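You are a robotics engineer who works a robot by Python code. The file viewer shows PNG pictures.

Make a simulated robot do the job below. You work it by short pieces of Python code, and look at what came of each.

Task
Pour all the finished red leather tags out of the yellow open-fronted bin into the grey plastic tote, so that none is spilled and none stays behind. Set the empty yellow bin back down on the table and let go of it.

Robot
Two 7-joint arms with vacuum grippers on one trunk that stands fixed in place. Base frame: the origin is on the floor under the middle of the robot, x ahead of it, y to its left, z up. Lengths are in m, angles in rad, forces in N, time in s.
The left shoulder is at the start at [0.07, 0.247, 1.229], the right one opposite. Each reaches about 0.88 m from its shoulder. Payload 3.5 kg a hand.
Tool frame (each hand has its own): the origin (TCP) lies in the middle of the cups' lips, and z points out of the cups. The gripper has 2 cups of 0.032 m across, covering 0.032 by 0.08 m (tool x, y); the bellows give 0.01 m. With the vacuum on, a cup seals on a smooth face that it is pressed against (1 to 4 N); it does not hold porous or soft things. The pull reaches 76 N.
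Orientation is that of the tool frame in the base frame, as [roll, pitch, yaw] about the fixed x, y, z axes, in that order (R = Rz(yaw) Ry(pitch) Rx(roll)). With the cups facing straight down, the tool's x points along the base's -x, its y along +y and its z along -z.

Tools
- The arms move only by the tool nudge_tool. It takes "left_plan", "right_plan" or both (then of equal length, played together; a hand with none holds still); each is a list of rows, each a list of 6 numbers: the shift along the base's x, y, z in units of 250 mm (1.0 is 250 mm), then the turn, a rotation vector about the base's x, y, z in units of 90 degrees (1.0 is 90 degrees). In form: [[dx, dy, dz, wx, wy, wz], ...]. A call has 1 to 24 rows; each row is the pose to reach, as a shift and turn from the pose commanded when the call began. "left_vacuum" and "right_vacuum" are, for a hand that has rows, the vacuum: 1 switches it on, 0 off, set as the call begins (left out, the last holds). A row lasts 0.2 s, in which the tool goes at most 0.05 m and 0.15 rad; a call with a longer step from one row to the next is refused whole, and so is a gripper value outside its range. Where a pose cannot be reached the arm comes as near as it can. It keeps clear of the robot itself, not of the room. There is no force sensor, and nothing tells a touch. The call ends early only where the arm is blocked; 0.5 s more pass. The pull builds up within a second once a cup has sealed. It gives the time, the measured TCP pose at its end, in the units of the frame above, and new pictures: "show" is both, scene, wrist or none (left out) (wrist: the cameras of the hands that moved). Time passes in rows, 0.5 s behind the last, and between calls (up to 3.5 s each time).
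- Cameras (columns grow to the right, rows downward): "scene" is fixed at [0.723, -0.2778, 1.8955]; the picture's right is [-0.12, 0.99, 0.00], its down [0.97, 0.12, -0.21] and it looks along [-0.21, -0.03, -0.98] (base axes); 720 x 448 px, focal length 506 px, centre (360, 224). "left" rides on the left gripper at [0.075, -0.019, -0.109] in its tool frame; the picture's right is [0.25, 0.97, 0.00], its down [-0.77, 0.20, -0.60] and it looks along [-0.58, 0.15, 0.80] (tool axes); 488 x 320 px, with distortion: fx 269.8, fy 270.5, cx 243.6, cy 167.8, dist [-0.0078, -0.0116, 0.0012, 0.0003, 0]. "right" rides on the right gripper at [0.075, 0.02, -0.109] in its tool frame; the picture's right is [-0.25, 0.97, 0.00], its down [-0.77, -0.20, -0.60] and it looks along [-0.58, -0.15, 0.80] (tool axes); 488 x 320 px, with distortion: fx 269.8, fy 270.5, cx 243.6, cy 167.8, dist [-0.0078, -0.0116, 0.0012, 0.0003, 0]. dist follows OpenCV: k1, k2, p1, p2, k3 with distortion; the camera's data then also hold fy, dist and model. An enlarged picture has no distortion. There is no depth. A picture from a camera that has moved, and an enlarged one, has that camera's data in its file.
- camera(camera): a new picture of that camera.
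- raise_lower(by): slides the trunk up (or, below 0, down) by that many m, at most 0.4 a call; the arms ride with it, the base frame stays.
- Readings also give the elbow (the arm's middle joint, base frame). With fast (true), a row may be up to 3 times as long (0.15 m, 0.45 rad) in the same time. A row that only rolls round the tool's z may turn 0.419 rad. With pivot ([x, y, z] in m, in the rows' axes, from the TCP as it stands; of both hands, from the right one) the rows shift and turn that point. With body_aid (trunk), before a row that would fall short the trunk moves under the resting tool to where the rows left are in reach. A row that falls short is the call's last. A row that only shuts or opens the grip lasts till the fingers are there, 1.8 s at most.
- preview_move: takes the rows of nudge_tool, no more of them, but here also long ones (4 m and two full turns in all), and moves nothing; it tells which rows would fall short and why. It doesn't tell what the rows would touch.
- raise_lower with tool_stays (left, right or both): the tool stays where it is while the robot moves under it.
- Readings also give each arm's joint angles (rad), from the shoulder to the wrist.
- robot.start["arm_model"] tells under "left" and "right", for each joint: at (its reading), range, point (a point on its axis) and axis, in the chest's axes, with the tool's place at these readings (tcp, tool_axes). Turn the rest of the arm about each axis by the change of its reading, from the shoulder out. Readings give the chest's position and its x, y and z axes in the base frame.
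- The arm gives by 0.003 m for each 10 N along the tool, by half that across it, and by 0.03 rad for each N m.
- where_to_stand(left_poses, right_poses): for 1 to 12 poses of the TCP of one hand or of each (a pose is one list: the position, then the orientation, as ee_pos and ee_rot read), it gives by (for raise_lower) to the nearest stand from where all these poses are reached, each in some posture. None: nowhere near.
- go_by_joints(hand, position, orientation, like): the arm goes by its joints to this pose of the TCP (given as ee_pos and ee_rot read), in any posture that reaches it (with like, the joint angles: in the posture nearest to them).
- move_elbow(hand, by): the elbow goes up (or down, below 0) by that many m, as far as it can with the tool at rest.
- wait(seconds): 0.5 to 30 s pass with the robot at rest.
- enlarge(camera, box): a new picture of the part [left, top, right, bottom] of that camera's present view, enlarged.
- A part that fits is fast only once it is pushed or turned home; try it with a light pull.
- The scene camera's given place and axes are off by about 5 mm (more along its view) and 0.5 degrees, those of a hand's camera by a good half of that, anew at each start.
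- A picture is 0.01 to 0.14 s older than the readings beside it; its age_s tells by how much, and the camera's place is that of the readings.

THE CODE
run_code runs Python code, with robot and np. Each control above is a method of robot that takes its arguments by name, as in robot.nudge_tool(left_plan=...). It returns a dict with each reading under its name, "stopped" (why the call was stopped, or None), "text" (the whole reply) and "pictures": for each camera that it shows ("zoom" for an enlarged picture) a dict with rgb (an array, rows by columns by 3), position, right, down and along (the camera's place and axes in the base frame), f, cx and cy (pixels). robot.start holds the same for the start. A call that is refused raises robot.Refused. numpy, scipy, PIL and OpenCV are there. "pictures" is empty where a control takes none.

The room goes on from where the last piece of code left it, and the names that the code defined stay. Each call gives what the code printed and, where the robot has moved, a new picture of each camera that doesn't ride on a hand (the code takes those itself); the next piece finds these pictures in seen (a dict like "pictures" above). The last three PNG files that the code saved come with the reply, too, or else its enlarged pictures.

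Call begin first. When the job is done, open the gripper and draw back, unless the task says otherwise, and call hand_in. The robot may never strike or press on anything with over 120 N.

Request:
begin()

```text
The code runs in /workdir/runs/start0.
clock: 0.0
left_ee_pos: [0.4575, 0.026, 1.1759]
left_ee_rot: [-3.14, -0.001, 3.14]
left_joint angles: [2.56, 0.016, 0.92, 1.782, 0.75, -0.848, 0.222]
left_elbow: [0.2839, 0.2268, 1.5169]
right_ee_pos: [0.367, -0.4764, 1.2331]
right_ee_rot: [-3.138, -0.001, 3.141]
right_joint angles: [2.576, -0.143, -1.29, 1.951, -1.026, -0.873, -0.34]
right_elbow: [0.2693, -0.224, 1.5247]
trunk travel left (down, up): [-0.725, 0.115]
chest position: [-0.0016, 0.0135, 1.2331]
chest axes: [[1.0, -0.0002, 0.0002], [0.0002, 0.9999, -0.0109], [-0.0002, 0.0109, 0.9999]]
at 0 s; pictures: scene
```

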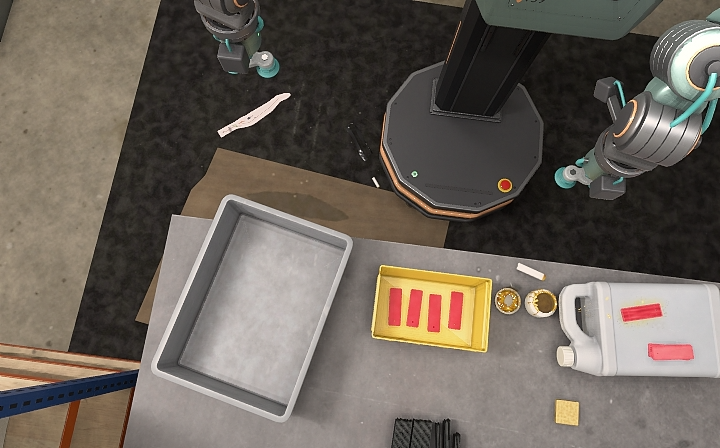

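```python
import json
from PIL import Image
print({k:(v if k not in('pictures','arm_model') else '...') for k,v in robot.start.items()})
print(robot.start['arm_model'])
def save(p,name):
    Image.fromarray(np.asarray(p['rgb']).astype(np.uint8)).save(name)
r=robot.enlarge(camera='scene',box=[350,230,570,380]); save(r['pictures']['zoom'],'a.png')
print({k:v for k,v in r['pictures']['zoom'].items() if k!='rgb'}, r['pictures']['zoom']['rgb'].shape)
r=robot.camera(camera='left'); save(r['pictures']['left'],'l.png')
print({k:v for k,v in r['pictures']['left'].items() if k!='rgb'})
r=robot.camera(camera='right'); save(r['pictures']['right'],'r.png')
print(r['text'])
```

```text
{'stopped': None, 'text': 'clock: 0.0\nleft_ee_pos: [0.4575, 0.026, 1.1759]\nleft_ee_rot: [-3.14, -0.001, 3.14]\nleft_joint angles: [2.56, 0.016, 0.92, 1.782, 0.75, -0.848, 0.222]\nleft_elbow: [0.2839, 0.2268, 1.5169]\nright_ee_pos: [0.367, -0.4764, 1.2331]\nright_ee_rot: [-3.138, -0.001, 3.141]\nright_joint angles: [2.576, -0.143, -1.29, 1.951, -1.026, -0.873, -0.34]\nright_elbow: [0.2693, -0.224, 1.5247]\ntrunk travel left (down, up): [-0.725, 0.115]\nchest position: [-0.0016, 0.0135, 1.2331]\nchest axes: [[1.0, -0.0002, 0.0002], [0.0002, 0.9999, -0.0109], [-0.0002, 0.0109, 0.9999]]', 'clock': 0.0, 'left_ee_pos': [0.4575, 0.026, 1.1759], 'left_ee_rot': [-3.14, -0.001, 3.14], 'left_joint angles': [2.56, 0.016, 0.92, 1.782, 0.75, -0.848, 0.222], 'left_elbow': [0.2839, 0.2268, 1.5169], 'right_ee_pos': [0.367, -0.4764, 1.2331], 'right_ee_rot': [-3.138, -0.001, 3.141], 'right_joint angles': [2.576, -0.143, -1.29, 1.951, -1.026, -0.873, -0.34], 'right_elbow': [0.2693, -0.224, 1.5247], 'trunk travel left (down, up)': [-0.725, 0.115], 'chest position': [-0.0016, 0.0135, 1.2331], 'chest axes': [[1.0, -0.0002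, 0.0002], [0.0002, 0.9999, -0.0109], [-0.0002, 0.0109, 0.9999]], 'pictures': '...', 'arm_model': '...'}
{'left': {'at': [2.55987, 0.01536, 0.92031, 1.78268, 0.75032, -0.84875, 0.22131], 'range': [[-1.15192, 2.96706], [-0.40143, 2.56563], [-2.56563, 2.56563], [0.03491, 2.51327], [-1.46608, 1.46608], [-2.00713, 2.00713], [-3.00197, 3.00197]], 'point': [[0.0703, 0.1608, -0.0024], [0.0703, 0.2333, -0.0017], [0.1292, 0.234, 0.0879], [0.2825, 0.2109, 0.2865], [0.4013, 0.0073, 0.1818], [0.4581, -0.0044, 0.1302], [0.4581, -0.0033, 0.0752]], 'axis': [[0.0, -0.9999, -0.0109], [-0.8354, -0.006, 0.5496], [-0.5495, -0.0062, -0.8355], [0.6597, 0.6103, -0.4385], [0.6451, -0.1606, 0.7471], [-0.2197, -0.9754, -0.0199], [0.0004, -0.0205, 0.9998]], 'slides': [False, False, False, False, False, False, False], 'tcp': [0.4581, -0.0005, -0.0598], 'tool_axes': [[-1.0, 0.0002, 0.0004], [0.0002, 0.9998, 0.0205], [-0.0004, 0.0205, -0.9998]]}, 'right': {'at': [2.57628, -0.14312, -1.29032, 1.95163, -1.02695, -0.87301, -0.33982], 'range': [[-1.15192, 2.96706], [-0.40143, 2.56563], [-2.56563, 2.56563], [0.03491, 2.51327], [-1.46608, 1.46608], [-2.00713, 2.00713], [-3.00197, 3.00197]], 'point': [[0.0703, -0.1876, -0.0062], [0.0703, -0.2601, -0.007], [0.1271, -0.2458, 0.0827], [0.2693, -0.2419, 0.2907], [0.3107, -0.4877, 0.2245], [0.3667, -0.5066, 0.1741], [0.3667, -0.5055, 0.1191]], 'axis': [[0.0, -0.9999, -0.0109], [0.8443, 0.0058, -0.5358], [0.5304, 0.1335, 0.8372], [0.7902, 0.28, -0.5452], [-0.6065, 0.2294, -0.7612], [-0.3335, -0.9426, -0.0184], [-0.0011, 0.0199, -0.9998]], 'slides': [False, False, False, False, False, False, False], 'tcp': [0.3665, -0.5028, -0.0159], 'tool_axes': [[-1.0, 0.0001, 0.0011], [0.0001, 0.9998, 0.0199], [-0.0011, 0.0199, -0.9998]]}}
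{'position': array([ 0.723 , -0.2778,  1.8955]), 'right': array([-0.124 ,  0.9923,  0.    ]), 'down': array([ 0.9703,  0.1213, -0.2091]), 'along': array([-0.2075, -0.0259, -0.9779]), 'f': 1512.1, 'cx': 61.3, 'cy': -17.9, 'age_s': 0.058} (448, 720, 3)
{'position': array([0.3823, 0.006 , 1.2872]), 'right': array([-2.526e-01,  9.676e-01, -5.000e-04]), 'down': array([0.7712, 0.2017, 0.6037]), 'along': array([ 0.5842,  0.1521, -0.7972]), 'f': 269.8, 'cx': 243.6, 'cy': 167.8, 'fy': 270.5, 'dist': array([-0.0078, -0.0116,  0.0012,  0.0003,  0.    ]), 'model': 'radial', 'age_s': 0.052}
taken
at 0 s; pictures: a.png, l.png, r.png
```

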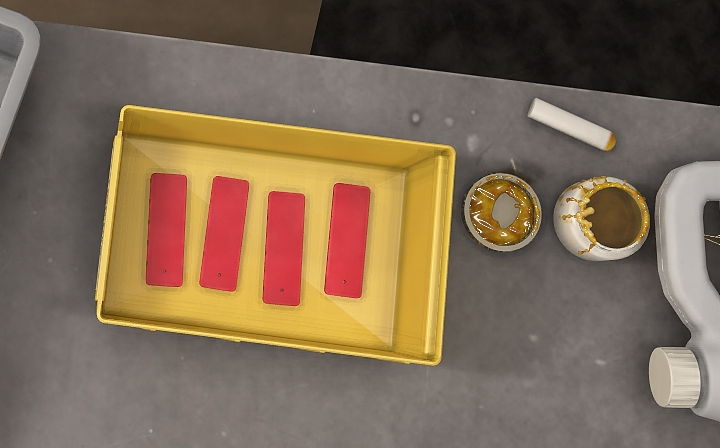

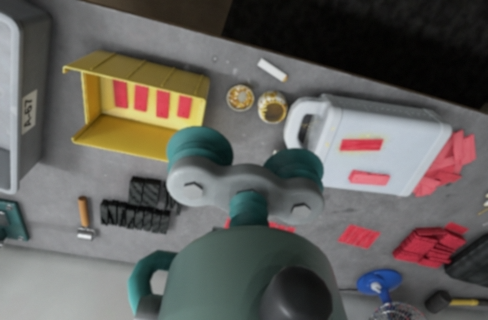

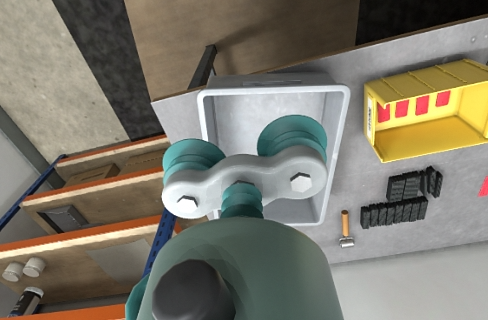

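```python
import cv2
from scipy.spatial.transform import Rotation as Rot
P={}
def zoom(cam,box,name):
    r=robot.enlarge(camera=cam,box=box); p=r['pictures']['zoom']; P[name]=p; save(p,name+'.png'); return p
def shot(cam,name):
    r=robot.camera(camera=cam); p=r['pictures'][cam]; P[name]=p; save(p,name+'.png'); return p
def ray(p,u,v):
    if isinstance(p,str): p=P[p]
    if 'dist' in p and p['dist'] is not None:
        K=np.array([[p['f'],0,p['cx']],[0,p.get('fy',p['f']),p['cy']],[0,0,1]])
        x,y=cv2.undistortPoints(np.array([[[u,v]]],float),K,np.array(p['dist'],float))[0,0]
    else:
        x=(u-p['cx'])/p['f']; y=(v-p['cy'])/p.get('fy',p['f'])
    d=np.array(p['along'])+x*np.array(p['right'])+y*np.array(p['down'])
    return np.array(p['position'],float), d/np.linalg.norm(d)
def onz(p,u,v,z):
    o,d=ray(p,u,v); return o+d*(z-o[2])/d[2]
def tri(*obs):
    A=np.zeros((3,3));b=np.zeros(3);rs=[]
    for p,u,v in obs:
        o,d=ray(p,u,v); M=np.eye(3)-np.outer(d,d); A+=M;b+=M@o; rs.append((o,M))
    X=np.linalg.solve(A,b)
    return X.round(4),[round(float(np.linalg.norm(M@(X-o))),4) for o,M in rs]
def proj(p,X):
    if isinstance(p,str): p=P[p]
    X=np.asarray(X,float)-p['position']
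    x=X@p['right']/(X@p['along']); y=X@p['down']/(X@p['along'])
    if 'dist' in p and p['dist'] is not None:
        k1,k2,p1,p2,k3=p['dist']; r2=x*x+y*y; c=1+k1*r2+k2*r2*r2
        x,y=x*c+2*p1*x*y+p2*(r2+2*x*x), y*c+p1*(r2+2*y*y)+2*p2*x*y
    return np.array([p['cx']+p['f']*x, p['cy']+p.get('fy',p['f'])*y])
zoom('scene',[350,230,570,380],'s0')
zoom('left',[50,35,230,175],'l0')
zoom('right',[345,45,488,175],'r0')
for k in P: print(k,{a:v for a,v in P[k].items() if a!='rgb'},P[k]['rgb'].shape)
```

```text
s0 {'position': array([ 0.723 , -0.2778,  1.8955]), 'right': array([-0.124 ,  0.9923,  0.    ]), 'down': array([ 0.9703,  0.1213, -0.2091]), 'along': array([-0.2075, -0.0259, -0.9779]), 'f': 1512.1, 'cx': 61.3, 'cy': -17.9, 'age_s': 0.058} (448, 720, 3)
l0 {'position': array([0.3823, 0.006 , 1.2872]), 'right': array([-2.526e-01,  9.676e-01, -5.000e-04]), 'down': array([0.7712, 0.2017, 0.6037]), 'along': array([ 0.5842,  0.1521, -0.7972]), 'f': 610.2, 'cx': 481.6, 'cy': 304.6, 'age_s': 0.052} (321, 488, 3)
r0 {'position': array([ 0.2915, -0.4561,  1.3407]), 'right': array([ 0.2526,  0.9676, -0.001 ]), 'down': array([ 0.7706, -0.2005,  0.605 ]), 'along': array([ 0.5852, -0.1535, -0.7963]), 'f': 652.1, 'cx': -151.7, 'cy': 303.7, 'age_s': 0.029} (321, 488, 3)
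at 0 s; pictures: s0.png, l0.png, r0.png
```

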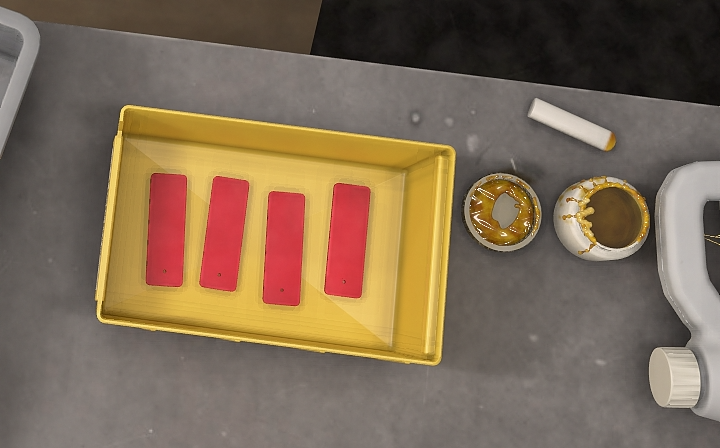

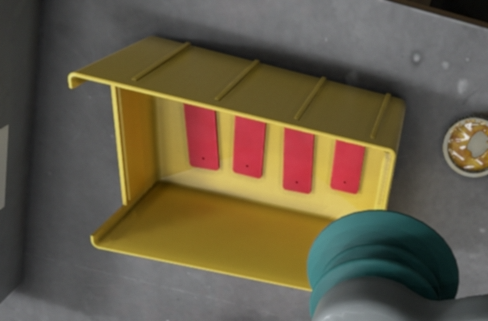

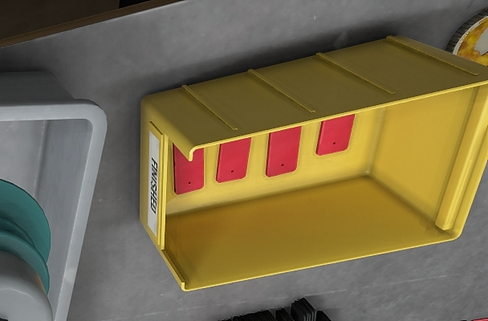

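```python
print('NB',tri(('s0',453,148),('l0',394,152)))
print('FB',tri(('s0',439,364),('r0',459,236)))
print('NF',tri(('s0',124,106),('l0',71,74),('r0',192,146)))
print('FF',tri(('s0',98,320),('l0',92,243),('r0',184,289)))
for a,b,c in zip([(165,271),(219,274),(282,290),(344,282)],[(203,159),(247,169),(297,181),(345,183)],[(189,183),(231,172),(283,165),(332,146)]):
    print(tri(('s0',*a),('l0',*b),('r0',*c)))
shot('scene','sc0'); shot('left','lf0'); shot('right','rf0')
zoom('scene',[130,180,380,440],'s1')
zoom('right',[185,60,365,240],'r1')
zoom('scene',[360,250,420,350],'s2')
```

```text
NB (array([ 0.5837, -0.0153,  0.8361]), [0.004, 0.004])
FB (array([ 0.7255, -0.0135,  0.8411]), [0.0071, 0.0071])
NF (array([ 0.5801, -0.2454,  0.8394]), [0.0059, 0.0041, 0.0073])
FF (array([ 0.7269, -0.2461,  0.841 ]), [0.0063, 0.0021, 0.0072])
(array([ 0.6864, -0.1967,  0.7247]), [0.0062, 0.0038, 0.0068])
(array([ 0.6842, -0.1553,  0.7256]), [0.0065, 0.0054, 0.0069])
(array([ 0.6883, -0.1062,  0.7249]), [0.0072, 0.0026, 0.0071])
(array([ 0.6777, -0.0604,  0.7253]), [0.0066, 0.0036, 0.0055])
at 0 s; pictures: s1.png, r1.png, s2.png
```

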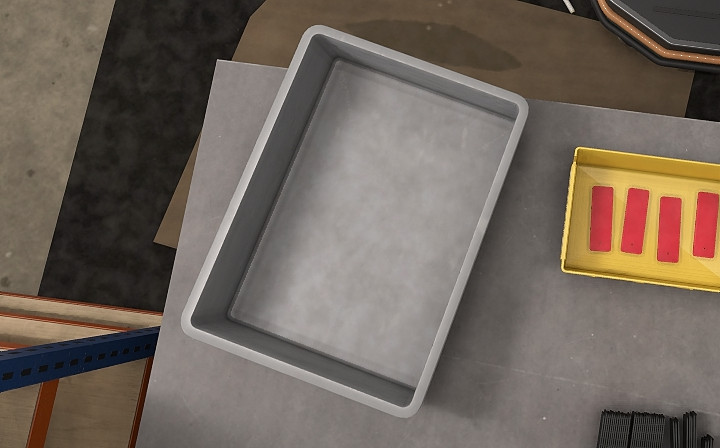

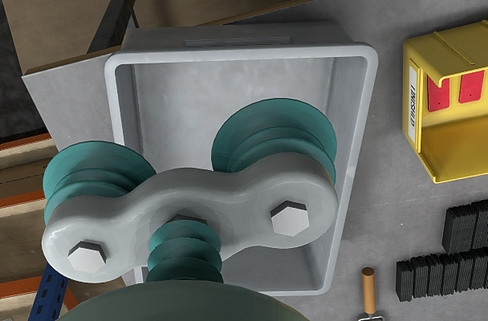

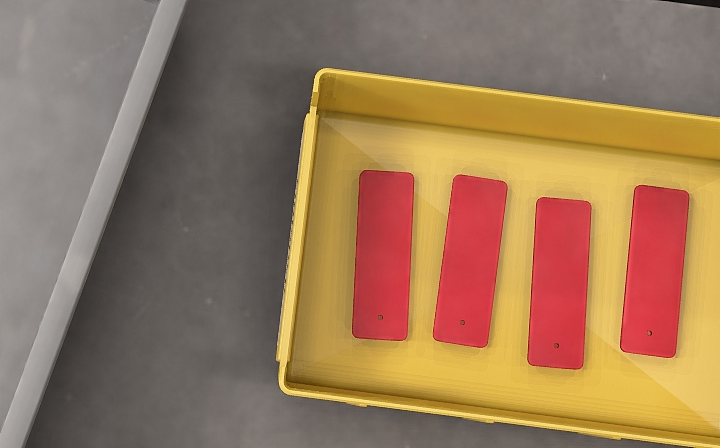

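```python
print('tote',tri(('s1',313,25),('r1',105,57)),tri(('s1',528,100),('r1',377,47)),tri(('s1',412,417),('r1',328,292)))
for uv in [(313,25),(528,100),(412,417),(181,328)]: print(onz('s1',*uv,0.84))
print('table edge',onz('s1',217,60,0.72),onz('s1',715,120,0.72))
for uv in [(508,300),(541,303),(531,271),(560,320),(425,425),(567,412)]: print(uv,onz('sc0',*uv,0.73))
AM=robot.start['arm_model']
def fk(hand,q,chest_p,chest_R=np.eye(3),full=False):
    m=AM[hand]; R=np.eye(3); t=np.zeros(3); pts=[]
    for i in range(7):
        a=np.array(m['axis'][i]); a=a/np.linalg.norm(a); p=np.array(m['point'][i])
        pts.append(R@p+t)
        Ri=Rot.from_rotvec(a*(q[i]-m['at'][i])).as_matrix(); ti=p-Ri@p
        t=R@ti+t; R=R@Ri
    pos=chest_p+chest_R@(R@np.array(m['tcp'])+t); Rt=chest_R@R@np.array(m['tool_axes']).T
    if full: return pos,Rt,[chest_p+chest_R@p for p in pts]
    return pos,Rt
cp=np.array(robot.start['chest position']); cR=np.array(robot.start['chest axes']).T
print(fk('right',AM['right']['at'],cp,cR,True))
print(fk('left',AM['left']['at'],cp,cR,True))
```

```text
tote (array([ 0.4657, -0.5998,  0.8225]), [0.0025, 0.0025]) (array([ 0.5273, -0.3125,  0.8344]), [0.0061, 0.0061]) (array([ 0.9119, -0.3964,  0.8341]), [0.0069, 0.0069])
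[ 0.46985803 -0.59718124  0.84      ]
[ 0.53120603 -0.31772529  0.84      ]
[ 0.91260363 -0.40239144  0.84      ]
[ 0.84924532 -0.68464873  0.84      ]
table edge [ 0.50695534 -0.75633875  0.72      ] [ 0.50528101 -0.06577276  0.72      ]
(508, 300) [0.6097202  0.04827854 0.73      ]
(541, 303) [0.60716852 0.12330336 0.73      ]
(531, 271) [0.536827   0.09675478 0.73      ]
(560, 320) [0.63995459 0.16785355 0.73      ]
(425, 425) [ 0.90073706 -0.11339743  0.73      ]
(567, 412) [0.83573129 0.19129772 0.73      ]
(array([ 0.36480262, -0.48949633,  1.22275541]), array([[-1.0000002e+00,  2.9598000e-04, -8.9606000e-04],
       [ 3.1198000e-04,  9.9991691e-01,  9.0004100e-03],
       [ 8.9880000e-04,  9.0002100e-03, -9.9991715e-01]]), [array([ 0.06866372, -0.17416288,  1.22895952]), array([ 0.06864938, -0.24666435,  1.22894985]), array([ 0.1254343 , -0.23139941,  1.31849637]), array([ 0.26759348, -0.22526104,  1.5264615 ]), array([ 0.30895756, -0.47176632,  1.46295562]), array([ 0.36496386, -0.49122499,  1.41277787]), array([ 0.36497508, -0.4907246 ,  1.35777138])])
(array([0.45651186, 0.01225661, 1.17340305]), array([[-1.00000004e+00,  3.95860000e-04, -1.95940000e-04],
       [ 4.04340000e-04,  9.99923430e-01,  9.60021000e-03],
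       [ 1.97780000e-04,  9.60017000e-03, -9.99923550e-01]]), [array([0.06873264, 0.1742437 , 1.22896158]), array([0.068747  , 0.24674408, 1.22887126]), array([0.12762922, 0.24840887, 1.31846645]), array([0.28088488, 0.22744526, 1.51732904]), array([0.3996651 , 0.02270063, 1.41488251]), array([0.45647308, 0.010428  , 1.36342656]), array([0.4564843 , 0.01092839, 1.30842007])])
at 0 s; pictures: none, as the robot has not moved
```

```python
from scipy.optimize import least_squares
def Rx(a): return Rot.from_euler('x',a,degrees=True).as_matrix()
def Ry(a): return Rot.from_euler('y',a,degrees=True).as_matrix()
def Rz(a): return Rot.from_euler('z',a,degrees=True).as_matrix()
def eul(R): return Rot.from_matrix(R).as_euler('xyz')
def mat(e): return Rot.from_euler('xyz',e).as_matrix()
R_A=np.array([[0,1,0],[0,0,1],[1,0,0]],float).T   # tool x=+y, y=+z, z=+x
R_B=np.array([[0,-1,0],[0,0,-1],[1,0,0]],float).T # tool x=-y
def ik(hand,p,R,dz,q0,w=0.02):
    rg=np.array(AM[hand]['range'])
    def f(q):
        pp,RR=fk(hand,q,cp+[0,0.013,dz],cR)
        return np.r_[(pp-p)*10,Rot.from_matrix(RR@R.T).as_rotvec()*2,w*(q-q0)]
    s=least_squares(f,np.clip(q0,rg[:,0]+.03,rg[:,1]-.03),bounds=(rg[:,0]+.02,rg[:,1]-.02))
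    return s.x,np.linalg.norm(s.fun[:6])
rng=np.random.default_rng(0)
for nm,R in(('A',R_A),('B',R_B)):
  for dz in (0,-0.2):
    print(nm,dz)
    rg=np.array(AM['right']['range']); n=0
    for i in range(14):
        q0=rng.uniform(rg[:,0],rg[:,1])
        q,e=ik('right',np.array([0.585,-0.13,0.78]),R,dz,q0,0.005)
        if e<0.01:
            el=fk('right',q,cp+[0,0.013,dz],cR,True)[2][3]
            print(q.round(2),el.round(2))
```

```text
A 0
[ 0.44  0.34  1.67  1.24 -1.19  0.31 -0.86] [ 0.22 -0.33  0.92]
[ 0.1   0.17  2.41  1.36 -0.71 -0.07 -1.26] [ 0.13 -0.27  0.88]
[ 1.25 -0.04  0.4   1.36  0.72  1.7   1.89] [ 0.4  -0.21  1.09]
[ 0.74  0.3   1.05  1.15 -1.45  0.73 -0.6 ] [ 0.29 -0.32  0.96]
[ 0.2   0.26  2.17  1.32 -0.9   0.04 -1.11] [ 0.16 -0.3   0.89]
[ 0.74  0.3   1.05  1.15 -1.45  0.73 -0.6 ] [ 0.29 -0.32  0.96]
[ 0.05  0.11  2.55  1.38 -0.59 -0.11 -1.35] [ 0.11 -0.26  0.87]
[ 0.74  0.3   1.05  1.15 -1.45  0.73 -0.6 ] [ 0.29 -0.32  0.96]
[ 1.17 -0.07  0.49  1.22  1.25  1.7   2.34] [ 0.38 -0.19  1.06]
A -0.2
[ 0.09  0.17  2.55  1.99 -0.65  0.43 -1.65] [ 0.13 -0.28  0.68]
[1.58 0.33 0.88 1.96 1.01 1.81 1.66] [ 0.41 -0.33  1.01]
[ 1.84  0.03  0.27  2.01 -0.26  1.75  1.05] [ 0.42 -0.24  1.09]
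[ 0.76  0.53  1.53  1.92 -1.44  0.73 -1.32] [ 0.29 -0.39  0.79]
[ 0.09  0.17  2.55  1.99 -0.65  0.43 -1.65] [ 0.13 -0.28  0.68]
[ 0.46  0.47  1.96  1.95 -1.14  0.59 -1.43] [ 0.22 -0.37  0.74]
[1.76 0.2  0.56 2.   0.39 1.75 1.37] [ 0.42 -0.29  1.07]
[ 1.8  -0.27 -0.13  1.95 -1.14  1.83  0.64] [ 0.41 -0.14  1.08]
B 0
[ 0.05  0.11  2.55  1.38 -0.59 -0.11  1.79] [ 0.11 -0.26  0.87]
[ 0.47  0.35  1.63  1.24 -1.21  0.34  2.3 ] [ 0.23 -0.33  0.92]
[ 1.27 -0.1   0.03  1.36 -0.71  1.7  -2.33] [ 0.4  -0.2   1.09]
[ 0.17  0.24  2.23  1.33 -0.85  0.01  2.  ] [ 0.15 -0.29  0.88]
[ 1.18 -0.07  0.48  1.25  1.17  1.7  -0.88] [ 0.39 -0.2   1.07]
[ 1.3  -0.05  0.27  1.41  0.2   1.69 -1.65] [ 0.4  -0.21  1.1 ]
[ 0.57  0.35  1.43  1.2  -1.3   0.47  2.39] [ 0.25 -0.33  0.93]
[ 1.21 -0.06  0.46  1.29  1.04  1.7  -0.99] [ 0.39 -0.2   1.08]
[ 1.29 -0.08  0.1   1.4  -0.44  1.69 -2.13] [ 0.4 -0.2  1.1]
B -0.2
[ 0.21  0.32  2.33  1.98 -0.85  0.49  1.59] [ 0.16 -0.32  0.7 ]
[ 1.83  0.06  0.31  2.01 -0.16  1.74 -2.04] [ 0.42 -0.24  1.09]
[ 0.77  0.53  1.51  1.91 -1.45  0.74  1.83] [ 0.29 -0.39  0.8 ]
[ 1.79  0.16  0.49  2.01  0.23  1.75 -1.85] [ 0.42 -0.28  1.08]
[ 1.83  0.07  0.34  2.01 -0.1   1.74 -2.02] [ 0.42 -0.25  1.09]
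[ 0.09  0.17  2.55  1.99 -0.65  0.43  1.49] [ 0.13 -0.28  0.68]
[ 1.58  0.33  0.88  1.96  1.01  1.81 -1.48] [ 0.41 -0.33  1.01]
at 0 s; pictures: none, as the robot has not moved
```

```python
def path(R0):
    L=[(np.array([0.52,-0.13,0.78]),R0),(np.array([0.585,-0.13,0.78]),R0),(np.array([0.585,-0.13,0.88]),R0),(np.array([0.585,-0.13,0.97]),R0),(np.array([0.6,-0.25,0.97]),R0),(np.array([0.62,-0.37,0.97]),R0)]
    for th in (30,60,90,120,150,170):
        t=np.radians(th); L.append((np.array([0.62,-0.48+0.116*np.cos(t),0.97]),Rx(th)@R0))
    return L
for nm,R,dz,q in [('A',R_A,-0.1,[1.5,0.1,0.4,1.7,0.3,1.7,1.4]),('A',R_A,-0.1,[0.3,0.4,2,1.6,-1,0.3,-1.3]),('B',R_B,-0.1,[1.5,0.1,0.4,1.7,0.2,1.7,-1.7]),('B',R_B,-0.1,[0.3,0.4,2,1.6,-1,0.3,1.8])]:
    print(nm,dz); q=np.array(q,float)
    for p,RR in path(R):
        q,e=ik('right',p,RR,dz,q,0.02)
        print(q.round(2),round(e,3),fk('right',q,cp+[0,0.013,dz],cR,True)[2][3].round(2))
```

```text
A -0.1
[1.5  0.08 0.43 1.91 0.28 1.96 1.41] 0.0 [ 0.42 -0.25  1.08]
[1.55 0.05 0.39 1.75 0.28 1.76 1.45] 0.0 [ 0.43 -0.24  1.09]
[1.77 0.18 0.52 2.01 0.3  1.75 1.32] 0.0 [ 0.42 -0.28  1.17]
[1.94 0.35 0.68 2.17 0.3  1.67 1.12] 0.0 [ 0.4  -0.34  1.23]
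[2.16 0.04 0.05 2.17 0.32 1.58 1.83] 0.001 [ 0.38 -0.25  1.3 ]
[ 1.94 -0.24 -0.56  2.03  0.25  1.59  2.43] 0.001 [ 0.41 -0.16  1.23]
[ 1.9  -0.28 -0.68  2.02  0.04  1.6   2.86] 0.0 [ 0.41 -0.16  1.22]
[ 1.63 -0.3  -1.17  1.92 -0.83  1.65  2.98] 0.001 [ 0.42 -0.16  1.14]
[ 1.55 -0.09 -1.3   1.71 -1.45  1.64  2.98] 0.144 [ 0.43 -0.23  1.11]
[ 1.99  0.64 -0.54  1.55 -1.45  0.82  2.63] 0.001 [ 0.33 -0.46  1.22]
[ 2.14  1.06 -0.15  1.5  -1.06  0.39  2.98] 0.001 [ 0.23 -0.55  1.2 ]
[ 1.53  1.45  1.04  1.53 -0.58  0.08  2.98] 0.004 [ 0.14 -0.59  1.11]
A -0.1
[ 0.18  0.44  1.99  1.85 -1.13  0.29 -1.37] 0.0 [ 0.14 -0.36  0.8 ]
[ 0.3   0.4   2.04  1.68 -1.01  0.34 -1.25] 0.0 [ 0.18 -0.35  0.81]
[ 0.36  0.43  2.1   1.96 -1.04  0.55 -1.47] 0.0 [ 0.2  -0.36  0.82]
[ 0.46  0.38  2.17  2.14 -1.11  0.76 -1.7 ] 0.0 [ 0.24 -0.34  0.83]
[ 0.44  0.82  2.29  2.16 -0.74  0.77 -1.11] 0.001 [ 0.2  -0.48  0.9 ]
[ 0.41  1.15  2.37  2.02 -0.46  0.58 -0.59] 0.0 [ 0.16 -0.55  0.99]
[ 0.36  1.15  2.45  2.01 -0.42  0.55 -0.05] 0.0 [ 0.15 -0.55  0.98]
[ 0.28  1.22  2.55  1.95 -0.37  0.45  0.57] 0.0 [ 0.13 -0.56  1.  ]
[ 0.25  1.32  2.55  1.84 -0.37  0.32  1.23] 0.0 [ 0.12 -0.58  1.03]
[ 0.24  1.39  2.55  1.71 -0.37  0.17  1.87] 0.0 [ 0.11 -0.58  1.05]
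[ 0.24  1.41  2.55  1.59 -0.36  0.06  2.45] 0.0 [ 0.11 -0.58  1.06]
[ 0.24  1.41  2.55  1.55 -0.36  0.02  2.81] 0.0 [ 0.11 -0.58  1.06]
B -0.1
[ 1.51  0.07  0.4   1.91  0.23  1.95 -1.76] 0.0 [ 0.42 -0.25  1.08]
[ 1.56  0.04  0.38  1.75  0.23  1.76 -1.72] 0.0 [ 0.43 -0.24  1.09]
[ 1.78  0.17  0.49  2.01  0.25  1.75 -1.84] 0.0 [ 0.42 -0.28  1.18]
[ 1.95  0.34  0.65  2.17  0.25  1.67 -2.05] 0.0 [ 0.4  -0.34  1.23]
[ 2.16  0.02  0.02  2.17  0.26  1.58 -1.34] 0.001 [ 0.38 -0.24  1.3 ]
[ 1.94 -0.25 -0.58  2.03  0.2   1.59 -0.75] 0.001 [ 0.41 -0.16  1.23]
[ 1.89 -0.28 -0.7   2.02 -0.01  1.6  -0.31] 0.0 [ 0.41 -0.15  1.22]
[ 1.76 -0.28 -0.93  1.96 -0.22  1.62  0.21] 0.0 [ 0.42 -0.16  1.18]
[ 1.62 -0.19 -1.14  1.84 -0.43  1.65  0.72] 0.0 [ 0.42 -0.19  1.13]
[ 1.52 -0.05 -1.29  1.69 -0.66  1.67  1.16] 0.0 [ 0.43 -0.24  1.1 ]
[ 1.48  0.08 -1.37  1.53 -0.89  1.66  1.53] 0.0 [ 0.42 -0.29  1.09]
[ 1.47  0.14 -1.39  1.45 -1.04  1.65  1.75] 0.0 [ 0.42 -0.31  1.09]
B -0.1
[ 0.18  0.44  1.99  1.85 -1.13  0.29  1.77] 0.0 [ 0.14 -0.36  0.8 ]
[ 0.3   0.4   2.05  1.68 -1.    0.33  1.89] 0.0 [ 0.18 -0.35  0.81]
[ 0.36  0.43  2.1   1.96 -1.04  0.55  1.67] 0.0 [ 0.2  -0.36  0.82]
[ 0.46  0.38  2.17  2.14 -1.11  0.76  1.43] 0.0 [ 0.23 -0.34  0.83]
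[ 0.43  0.81  2.29  2.16 -0.74  0.77  2.03] 0.001 [ 0.2  -0.48  0.9 ]
[ 0.41  1.15  2.38  2.02 -0.46  0.58  2.55] 0.0 [ 0.16 -0.55  0.99]
[ 0.29  1.08  2.55  2.01 -0.43  0.56  2.98] 0.08 [ 0.15 -0.54  0.96]
[ 0.28  0.88  2.55  2.01 -0.79  0.69  2.98] 0.71 [ 0.16 -0.5   0.9 ]
[ 0.41  0.76  2.55  2.05 -1.17  1.03  2.98] 1.294 [ 0.2  -0.47  0.89]
[ 0.62  0.76  2.55  1.97 -1.45  1.41  2.98] 1.734 [ 0.25 -0.47  0.92]
[ 0.93  0.79  2.55  1.63 -1.45  1.92  2.98] 2.285 [ 0.29 -0.48  0.99]
[ 1.06  0.75  2.55  1.38 -1.45  1.99  2.98] 2.598 [ 0.32 -0.46  1.02]
at 0 s; pictures: none, as the robot has not moved
```

```python
S={}
def upd(r):
    S.update({k:v for k,v in r.items() if k not in('pictures',)})
    return r
def pose(h): return np.array(S[h+'_ee_pos']),mat(S[h+'_ee_rot'])
upd(robot.start)
r=upd(robot.raise_lower(by=-0.1)); print(r['text'])
def mkrows(h,wps,step=0.03,ang=0.11,base=None):
    p0,R0=base if base is not None else pose(h)
    rows=[];pp,RR=p0,R0
    for p,R in wps:
        p=np.array(p,float); R=RR if R is None else R
        rv=Rot.from_matrix(R@RR.T).as_rotvec()
        n=max(1,int(np.ceil(max(np.linalg.norm(p-pp)/step,np.linalg.norm(rv)/ang)-1e-6)))
        for i in range(1,n+1):
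            s=i/n; pi=pp+(p-pp)*s; Ri=Rot.from_rotvec(rv*s).as_matrix()@RR
            rows.append(list(np.r_[(pi-p0)/0.25,Rot.from_matrix(Ri@R0.T).as_rotvec()/(np.pi/2)]))
        pp,RR=p,R
    return [[float(x) for x in r] for r in rows]
rows=mkrows('right',[([0.48,-0.28,1.0],R_B),([0.49,-0.14,0.87],R_B)],0.045,0.13)
print(len(rows))
print(robot.preview_move(right_plan=rows)['text'])
```

```text
clock: 1.8
left_ee_pos: [0.4567, 0.0239, 1.0784]
left_ee_rot: [-3.139, 0.001, 3.14]
left_joint angles: [2.557, 0.019, 0.92, 1.789, 0.747, -0.84, 0.223]
left_elbow: [0.2835, 0.2326, 1.4196]
right_ee_pos: [0.3652, -0.4761, 1.1338]
right_ee_rot: [-3.137, -0.001, 3.141]
right_joint angles: [2.571, -0.148, -1.293, 1.962, -1.026, -0.864, -0.346]
right_elbow: [0.2685, -0.2228, 1.4305]
trunk travel left (down, up): [-0.625, 0.215]
chest position: [-0.0003, 0.0132, 1.136]
chest axes: [[1.0, 0.0, 0.0007], [0.0, 0.9999, -0.0111], [-0.0007, 0.0111, 0.9999]]
22
right hand would fall short: row 8, 9, 10, 11, 12, 13, 14, 15, 16, 17, 18, 19, 20, 21, 22 (row 8: joint 1, 4 at its end (1 is at the shoulder); short by 0.016 m and 0.14 rad; another posture of the arm reaches the last pose; with body_aid the robot looks for a place from which the rows are in reach)
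at 2 s; pictures: scene
```

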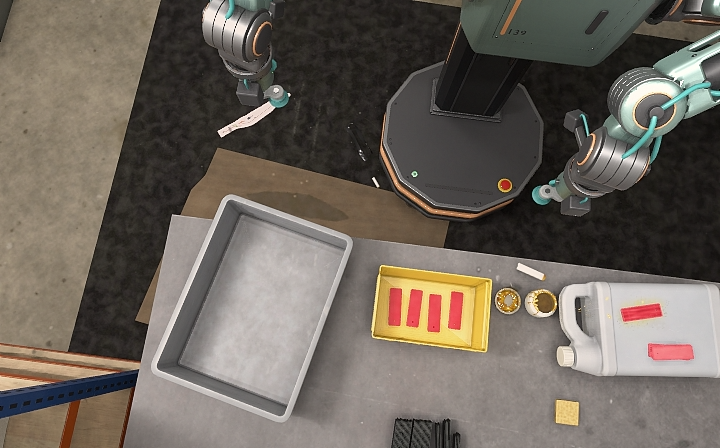

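```python
CMD={}
def move(h,wps,step=0.03,ang=0.11,vac=None,show=None,**kw):
    """go through waypoints, 24 rows a call"""
    p0,R0=pose(h)
    rows=mkrows(h,wps,step,ang)
    absr=[(p0+np.array(r[:3])*0.25,Rot.from_rotvec(np.array(r[3:])*np.pi/2).as_matrix()@R0) for r in rows]
    bp,bR=p0,R0
    for i in range(0,len(absr),24):
        ch=absr[i:i+24]
        rr=[[float(x) for x in np.r_[(p-bp)/0.25,Rot.from_matrix(R@bR.T).as_rotvec()/(np.pi/2)]] for p,R in ch]
        a={h+'_plan':rr}
        if vac is not None: a[h+'_vacuum']=vac
        if show and i+24>=len(absr): a['show']=show
        r=upd(robot.nudge_tool(**a,**kw))
        bp,bR=ch[-1]
        if r['stopped']: print('STOPPED',r['stopped']); break
    p,R=pose(h)
    print(h,'pos',p,'err',(p-absr[-1][0]).round(4),'rot err deg',np.degrees(Rot.from_matrix(R@absr[-1][1].T).as_rotvec()).round(2),'q',S[h+'_joint angles'])
    return r
r=move('left',[([0.46,0.14,1.10],None)]); print(r['text'])
rows=mkrows('right',[([0.58,-0.30,1.02],Ry(25)@R_B),([0.50,-0.14,0.86],Ry(15)@R_B)],0.045,0.13)
print(len(rows))
print(robot.preview_move(right_plan=rows)['text'])
```

```text
left pos [0.461  0.1387 1.0992] err [ 0.001  -0.0013 -0.0008] rot err deg [0.06 0.11 0.  ] q [2.677, 0.227, 0.75, 1.929, 0.764, -0.848, 0.023]
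clock: 3.7
left_ee_pos: [0.461, 0.1387, 1.0992]
left_ee_rot: [-3.14, -0.001, 3.14]
left_joint angles: [2.677, 0.227, 0.75, 1.929, 0.764, -0.848, 0.023]
left_elbow: [0.2501, 0.3088, 1.4393]
right_ee_pos: [0.3656, -0.478, 1.133]
right_ee_rot: [-3.137, -0.001, 3.141]
right_joint angles: [2.571, -0.148, -1.293, 1.962, -1.025, -0.864, -0.346]
right_elbow: [0.2717, -0.2249, 1.4277]
left joints allow a turn about the tool's z of: [3.316, -3.142]
trunk travel left (down, up): [-0.625, 0.215]
chest position: [-0.0012, 0.0122, 1.1368]
chest axes: [[1.0, 0.0, 0.0], [0.0, 0.9999, -0.0106], [0.0, 0.0106, 0.9999]]
21
right hand would fall short: row 19, 20, 21 (row 19: the arm would meet the robot's body; short by 0.029 m and 0.017 rad; another posture of the arm reaches the last pose; with body_aid the robot looks for a place from which the rows are in reach)
at 4 s; pictures: scene
```

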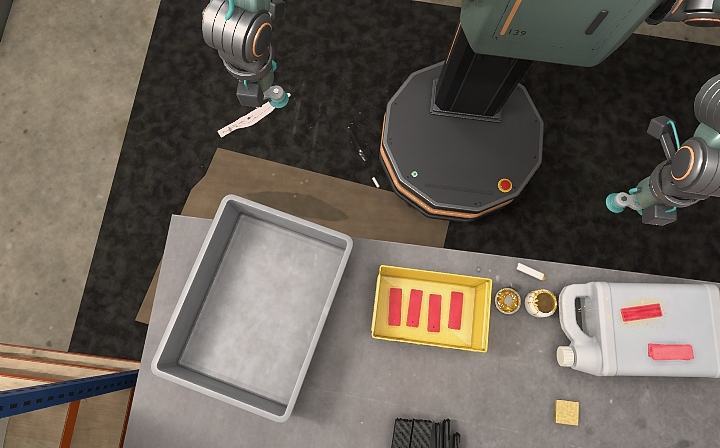

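```python
r=move('right',[([0.58,-0.30,1.02],Ry(25)@R_B)],0.04,0.12,show='wrist'); print(r['text'])
save(r['pictures']['right'],'r.png')
for tgt in [([0.50,-0.14,0.86],Ry(15)@R_B),([0.53,-0.13,0.80],R_B),([0.585,-0.13,0.78],R_B)]:
    print(robot.preview_move(right_plan=mkrows('right',[tgt],0.03,0.1))['text'])
```

```text
right pos [ 0.5805 -0.3009  1.016 ] err [ 0.0005 -0.0009 -0.004 ] rot err deg [-0.17  0.11 -0.41] q [2.482, -0.033, -0.375, 2.267, -0.559, 0.852, -1.881]
clock: 8.7
left_ee_pos: [0.4609, 0.1388, 1.0991]
left_ee_rot: [-3.14, -0.001, 3.14]
left_joint angles: [2.683, 0.225, 0.75, 1.923, 0.768, -0.857, 0.019]
left_elbow: [0.2472, 0.3046, 1.4318]
right_ee_pos: [0.5805, -0.3009, 1.016]
right_ee_rot: [-2.009, -0.003, -1.578]
right_joint angles: [2.482, -0.033, -0.375, 2.267, -0.559, 0.852, -1.881]
right_elbow: [0.3114, -0.2482, 1.3933]
right joints allow a turn about the tool's z of: [5.061, -1.222]
trunk travel left (down, up): [-0.625, 0.215]
chest position: [-0.0007, 0.0122, 1.1326]
chest axes: [[1.0, 0.0, 0.0001], [0.0, 0.9999, -0.0108], [-0.0001, 0.0108, 0.9999]]
every row is in reach
every row is in reach
every row is in reach
at 9 s; pictures: scene, r.png
```

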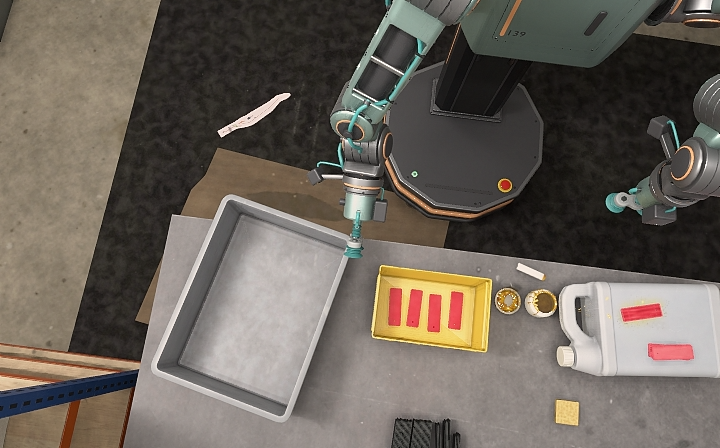

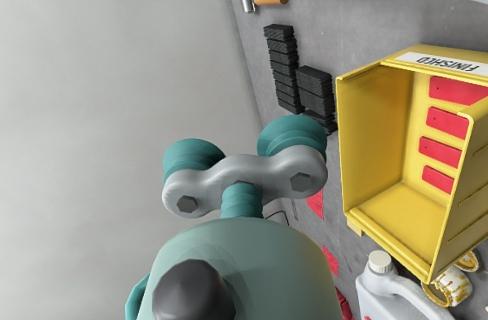

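```python
shot('right','ra'); zoom('right',[320,30,488,300],'raz')
r=move('right',[([0.51,-0.16,0.90],Ry(15)@R_B)],0.03,0.1); print(S['right_elbow'])
shot('right','rb')
r=move('right',[([0.51,-0.14,0.82],Ry(5)@R_B)],0.03,0.1); print(S['right_elbow'])
shot('right','rc')
```

```text
right pos [ 0.5101 -0.1595  0.9031] err [0.0001 0.0005 0.0031] rot err deg [-0.06  0.14  0.1 ] q [1.595, 0.639, 1.012, 2.347, 0.648, 1.674, -2.049]
[0.3745, -0.4372, 1.1154]
right pos [ 0.51   -0.1382  0.8178] err [ 0.      0.0018 -0.0022] rot err deg [ 0.29 -0.23  0.39] q [1.447, 0.316, 0.757, 2.049, 0.773, 1.953, -1.597]
[0.4095, -0.3374, 1.0666]
at 14 s; pictures: scene, raz.png, rb.png, rc.png
```

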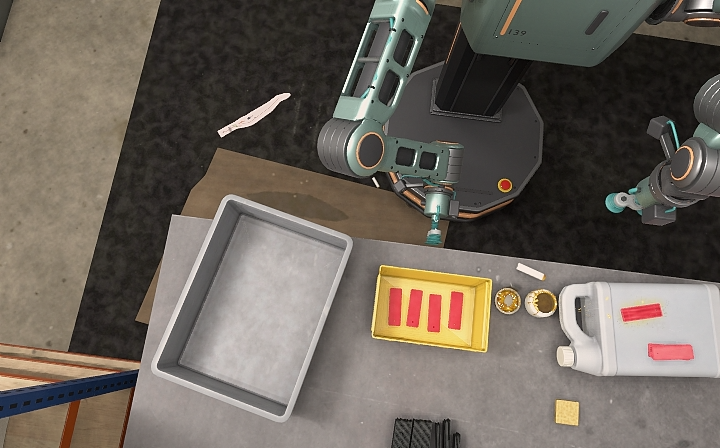

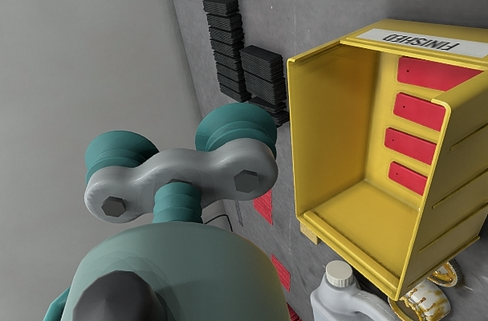

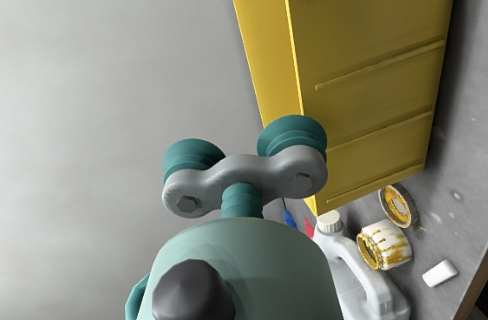

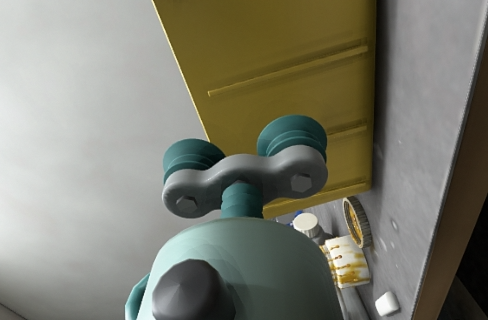

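```python
zoom('right',[160,20,440,230],'z1')
r=move('right',[([0.51,-0.20,0.86],Ry(10)@R_B)],0.03,0.1)
zoom('right',[200,20,488,240],'z2')
r=move('right',[([0.53,-0.19,0.93],Ry(22)@R_B)],0.03,0.1)
zoom('right',[230,20,488,240],'z3')
```

```text
right pos [ 0.5089 -0.2008  0.8629] err [-0.0011 -0.0008  0.0029] rot err deg [-0.    0.21  0.05] q [1.651, 0.475, 0.681, 2.246, 0.85, 1.819, -1.517]
right pos [ 0.5287 -0.192   0.9275] err [-0.0013 -0.002  -0.0025] rot err deg [-0.28  0.7  -0.3 ] q [1.393, 0.937, 1.363, 2.367, 0.326, 1.408, -2.691]
at 17 s; pictures: scene, z1.png, z2.png, z3.png
```

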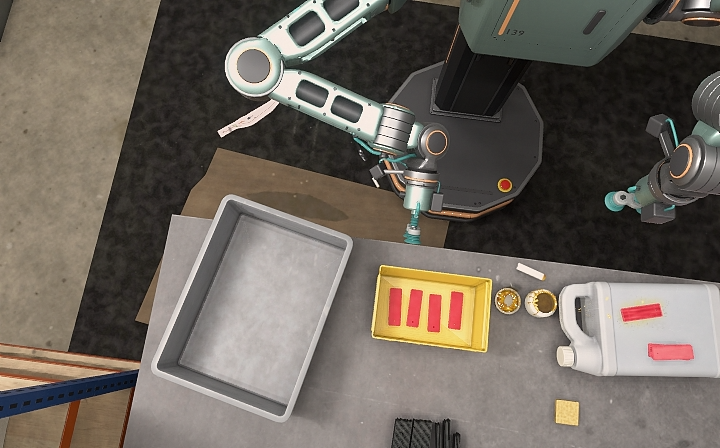

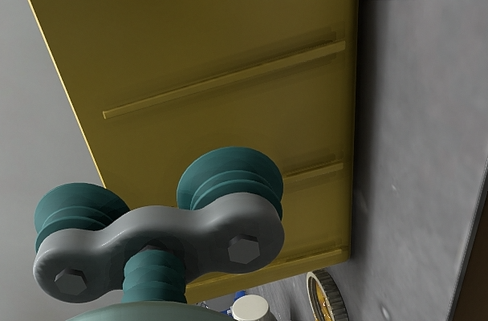

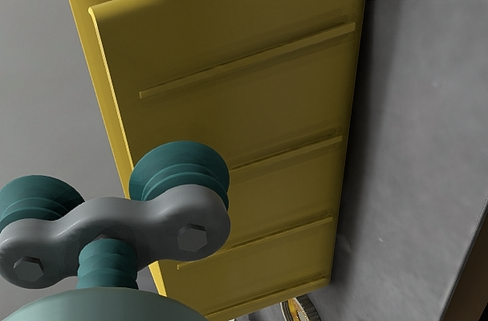

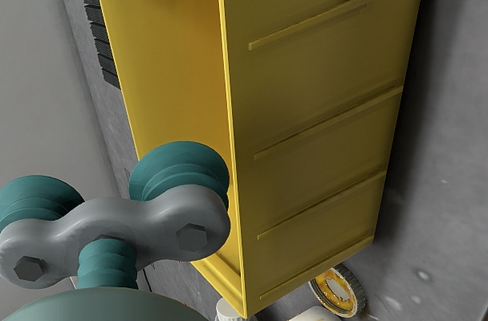

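```python
D={'r1t':[('z2',141,94),('z3',250,46),('r0',237,130)],
'r2t':[('z1',105,115),('z3',255,157),('rb',316,88),('r0',308,110)],
'r3t':[('z2',178,267),('z3',258,237),('rb',323,158),('r0',393,93)],
'r4t':[('z3',260,297),('rb',327,203),('r0',483,75)],
'r1b':[('z2',354,26),('r0',184,86)],
'r2b':[('z1',344,45),('z2',342,139),('z3',403,90),('rb',444,42),('r0',250,70)],
'r3b':[('z1',342,167),('z2',333,218),('z3',386,174),('rb',432,113),('r0',318,54)],
'r4b':[('z1',343,250),('z2',326,275),('z3',372,237),('r0',388,38)],
'NB':[('z3',245,317),('rb',316,216),('raz',396,300)],
'NF':[('z2',90,10),('raz',447,105),('r0',192,146)],
'FF':[('raz',290,60),('r0',184,289)],
'FB':[('raz',298,217),('r0',459,236)]}
for k,v in D.items(): print(k,tri(*v))
print('with left')
for k,uv in [('r1t',(135,78)),('r2t',(217,99)),('r3t',(296,118)),('r4t',(372,137))]:
    print(k,tri(*D[k],('l0',*uv)))
```

```text
r1t (array([ 0.5733, -0.2075,  0.8327]), [0.0027, 0.0013, 0.004])
r2t (array([ 0.5723, -0.1508,  0.8314]), [0.0018, 0.0016, 0.0011, 0.0025])
r3t (array([ 0.5744, -0.089 ,  0.8313]), [0.0027, 0.0016, 0.0013, 0.003])
r4t (array([ 0.5787, -0.0238,  0.8286]), [0.002, 0.0023, 0.0042])
r1b (array([ 0.5709, -0.2079,  0.7308]), [0.0028, 0.0028])
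r2b (array([ 0.5724, -0.1501,  0.7282]), [0.0019, 0.001, 0.0008, 0.0023, 0.0044])
r3b (array([ 0.5748, -0.0896,  0.7261]), [0.0016, 0.0019, 0.0008, 0.0015, 0.0039])
r4b (array([ 0.5787, -0.0277,  0.7229]), [0.0019, 0.0033, 0.001, 0.0042])
NB (array([ 0.5729, -0.0225,  0.8457]), [0.001, 0.0005, 0.0006])
NF (array([ 0.5728, -0.2474,  0.8454]), [0.0027, 0.0022, 0.0044])
FF (array([ 0.7309, -0.2383,  0.8315]), [0.0018, 0.0018])
FB (array([0.7344, 0.0047, 0.8284]), [0.0009, 0.0009])
with left
r1t (array([ 0.5772, -0.2058,  0.8306]), [0.0028, 0.0018, 0.0047, 0.0024])
r2t (array([ 0.5766, -0.1485,  0.8298]), [0.0018, 0.0004, 0.0013, 0.0051, 0.004])
r3t (array([ 0.5766, -0.0877,  0.8307]), [0.0021, 0.0011, 0.0017, 0.004, 0.0033])
r4t (array([ 0.5768, -0.0283,  0.8316]), [0.0019, 0.0015, 0.0054, 0.0036])
at 17 s; pictures: none, as the robot has not moved
```

```python
for uv in [(124,106),(453,148),(439,364),(98,320)]: print(onz('s0',*uv,0.843))
RG=Rz(-1)@R_B
wps=[([0.535,-0.125,0.84],Ry(6)@RG),([0.55,-0.119,0.787],RG)]
print(robot.preview_move(right_plan=mkrows('right',wps,0.02,0.08))['text'])
r=move('right',wps,0.02,0.08); print(r['text'])
shot('right','rd'); zoom('scene',[370,190,500,300],'s3')
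```

```text
[ 0.58217464 -0.25116003  0.843     ]
[ 0.58296168 -0.02072478  0.843     ]
[ 0.72972748 -0.01986253  0.843     ]
[ 0.72948945 -0.25182183  0.843     ]
every row is in reach
right pos [ 0.5518 -0.118   0.7874] err [0.0018 0.001  0.0004] rot err deg [ 0.04 -0.91  0.41] q [1.442, 0.141, 0.627, 1.805, 0.614, 1.904, -1.583]
clock: 19.1
left_ee_pos: [0.4605, 0.1384, 1.0997]
left_ee_rot: [-3.14, -0.001, 3.14]
left_joint angles: [2.683, 0.225, 0.75, 1.923, 0.766, -0.857, 0.021]
left_elbow: [0.2466, 0.3074, 1.4329]
right_ee_pos: [0.5518, -0.118, 0.7874]
right_ee_rot: [-1.555, 0.001, -1.581]
right_joint angles: [1.442, 0.141, 0.627, 1.805, 0.614, 1.904, -1.583]
right_elbow: [0.4203, -0.2783, 1.0582]
right joints allow a turn about the tool's z of: [4.363, -1.047]
trunk travel left (down, up): [-0.625, 0.215]
chest position: [0.0001, 0.0121, 1.1323]
chest axes: [[1.0, 0.0, 0.0], [0.0, 0.9999, -0.0113], [0.0, 0.0113, 0.9999]]
at 19 s; pictures: scene, rd.png, s3.png
```

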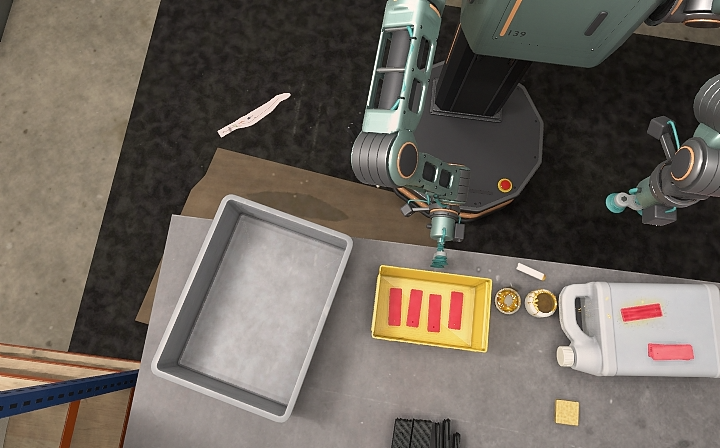

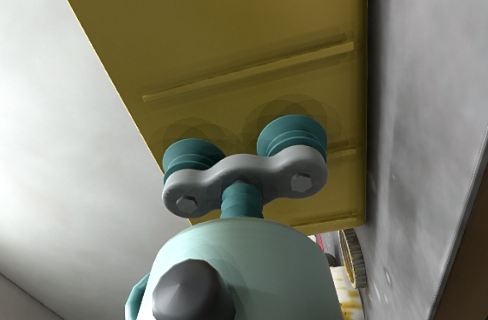

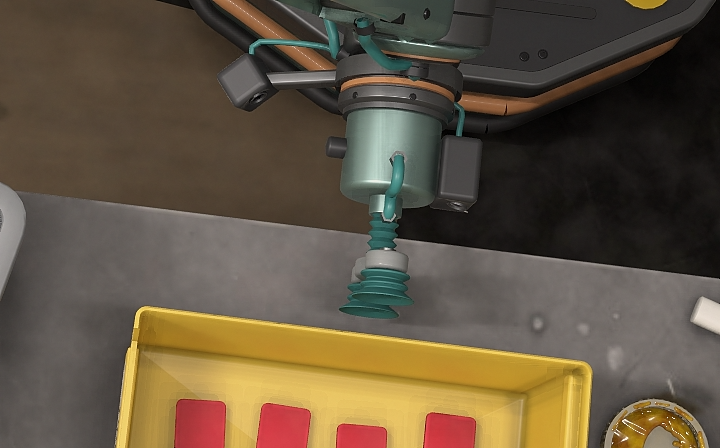

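```python
def onx(p,u,v,x):
    o,d=ray(p,u,v); return (o+d*(x-o[0])/d[0]).round(4)
for uv in [(144,98),(353,46),(355,151),(357,216)]: print(onx('rd',*uv,0.574))
print(tri(('rd',144,98),('z1',105,115),('z3',255,157),('rb',316,88)), tri(('rd',353,46),('z1',344,45),('z2',342,139),('z3',403,90),('rb',444,42)), tri(('rd',355,151),('z1',342,167),('z2',333,218),('z3',386,174),('rb',432,113)))
RG=Rz(-0.6)@R_B
r=move('right',[([0.568,-0.119,0.786],RG)],0.005,0.08,vac=1); print(r['text'])
shot('right','re'); zoom('scene',[370,230,500,360],'s4')
```

```text
[ 0.574  -0.1518  0.8311]
[ 0.574  -0.1508  0.7264]
[ 0.574  -0.092   0.7266]
[ 0.574  -0.036   0.7261]
(array([ 0.5746, -0.1508,  0.8311]), [0.0009, 0.001, 0.0013, 0.0002]) (array([ 0.5733, -0.1508,  0.7271]), [0.0005, 0.0007, 0.0007, 0.0018, 0.0012]) (array([ 0.5747, -0.091 ,  0.7263]), [0.0004, 0.0005, 0.0009, 0.0018, 0.0008])
right pos [ 0.5681 -0.1188  0.7854] err [ 0.0001  0.0002 -0.0006] rot err deg [-0.17  0.13 -0.04] q [1.464, 0.122, 0.607, 1.763, 0.618, 1.833, -1.56]
clock: 20.7
left_ee_pos: [0.4604, 0.1383, 1.0997]
left_ee_rot: [-3.14, -0.001, 3.14]
left_joint angles: [2.683, 0.225, 0.75, 1.923, 0.766, -0.857, 0.021]
left_elbow: [0.2466, 0.3074, 1.4329]
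right_ee_pos: [0.5681, -0.1188, 0.7854]
right_ee_rot: [-1.573, -0.003, -1.582]
right_joint angles: [1.464, 0.122, 0.607, 1.763, 0.618, 1.833, -1.56]
right_elbow: [0.4195, -0.271, 1.0633]
right joints allow a turn about the tool's z of: [4.538, -1.047]
trunk travel left (down, up): [-0.625, 0.215]
chest position: [-0.0, 0.0119, 1.1322]
chest axes: [[1.0, 0.0, 0.0001], [0.0, 0.9999, -0.0112], [-0.0001, 0.0112, 0.9999]]
at 21 s; pictures: scene, re.png, s4.png
```

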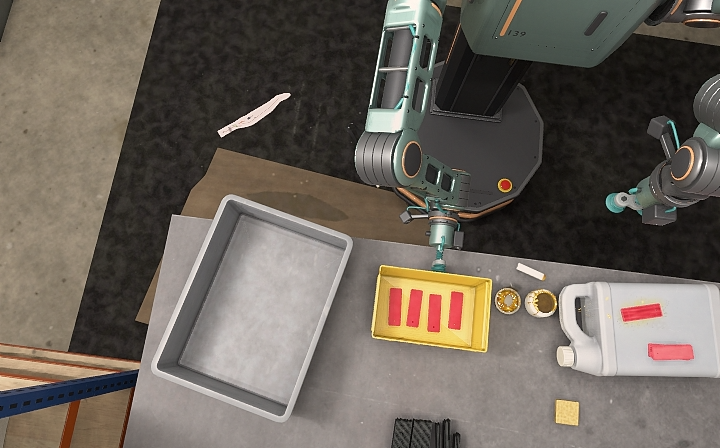

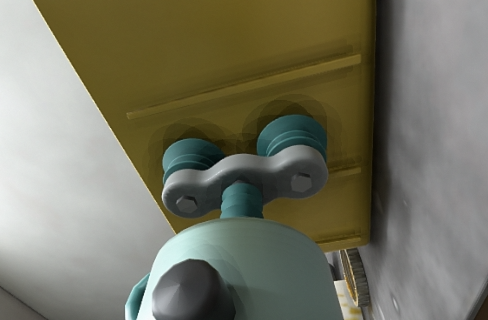

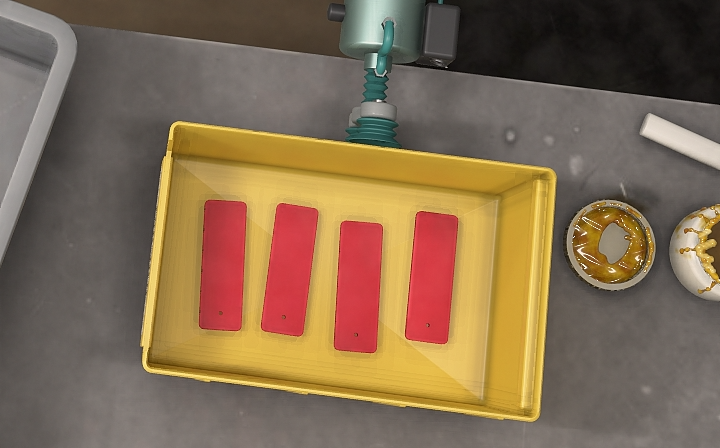

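```python
def ymask(p):
    h=cv2.cvtColor(np.asarray(p['rgb']).astype(np.uint8),cv2.COLOR_RGB2HSV)
    return (h[...,0]>18)&(h[...,0]<34)&(h[...,1]>110)&(h[...,2]>70)
def redc(p):
    h=cv2.cvtColor(np.asarray(p['rgb']).astype(np.uint8),cv2.COLOR_RGB2HSV)
    m=((h[...,0]>168)|(h[...,0]<4))&(h[...,1]>130)&(h[...,2]>70)
    n,l,st,c=cv2.connectedComponentsWithStats(m.astype(np.uint8))
    return sorted([(tuple(c[i].round(1)),int(st[i,4])) for i in range(1,n) if st[i,4]>150])
print(redc(P['s4']))
r=move('right',[([0.571,-0.121,0.786],RG),([0.581,-0.121,0.786],RG)],0.002,0.08,vac=1)
shot('right','rf'); zoom('scene',[370,230,500,360],'s5'); print(redc(P['s5']))
```

```text
[((np.float64(222.5), np.float64(265.0)), 5263), ((np.float64(289.3), np.float64(269.4)), 5299), ((np.float64(358.1), np.float64(286.4)), 5331), ((np.float64(431.3), np.float64(277.4)), 5338)]
right pos [ 0.5802 -0.1213  0.7867] err [-0.0008 -0.0003  0.0007] rot err deg [0.   0.18 0.19] q [1.477, 0.093, 0.593, 1.71, 0.623, 1.77, -1.546]
[((np.float64(222.2), np.float64(274.8)), 5273), ((np.float64(289.2), np.float64(279.2)), 5314), ((np.float64(358.0), np.float64(296.4)), 5350), ((np.float64(431.3), np.float64(287.4)), 5357)]
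at 23 s; pictures: scene, rf.png, s5.png
```

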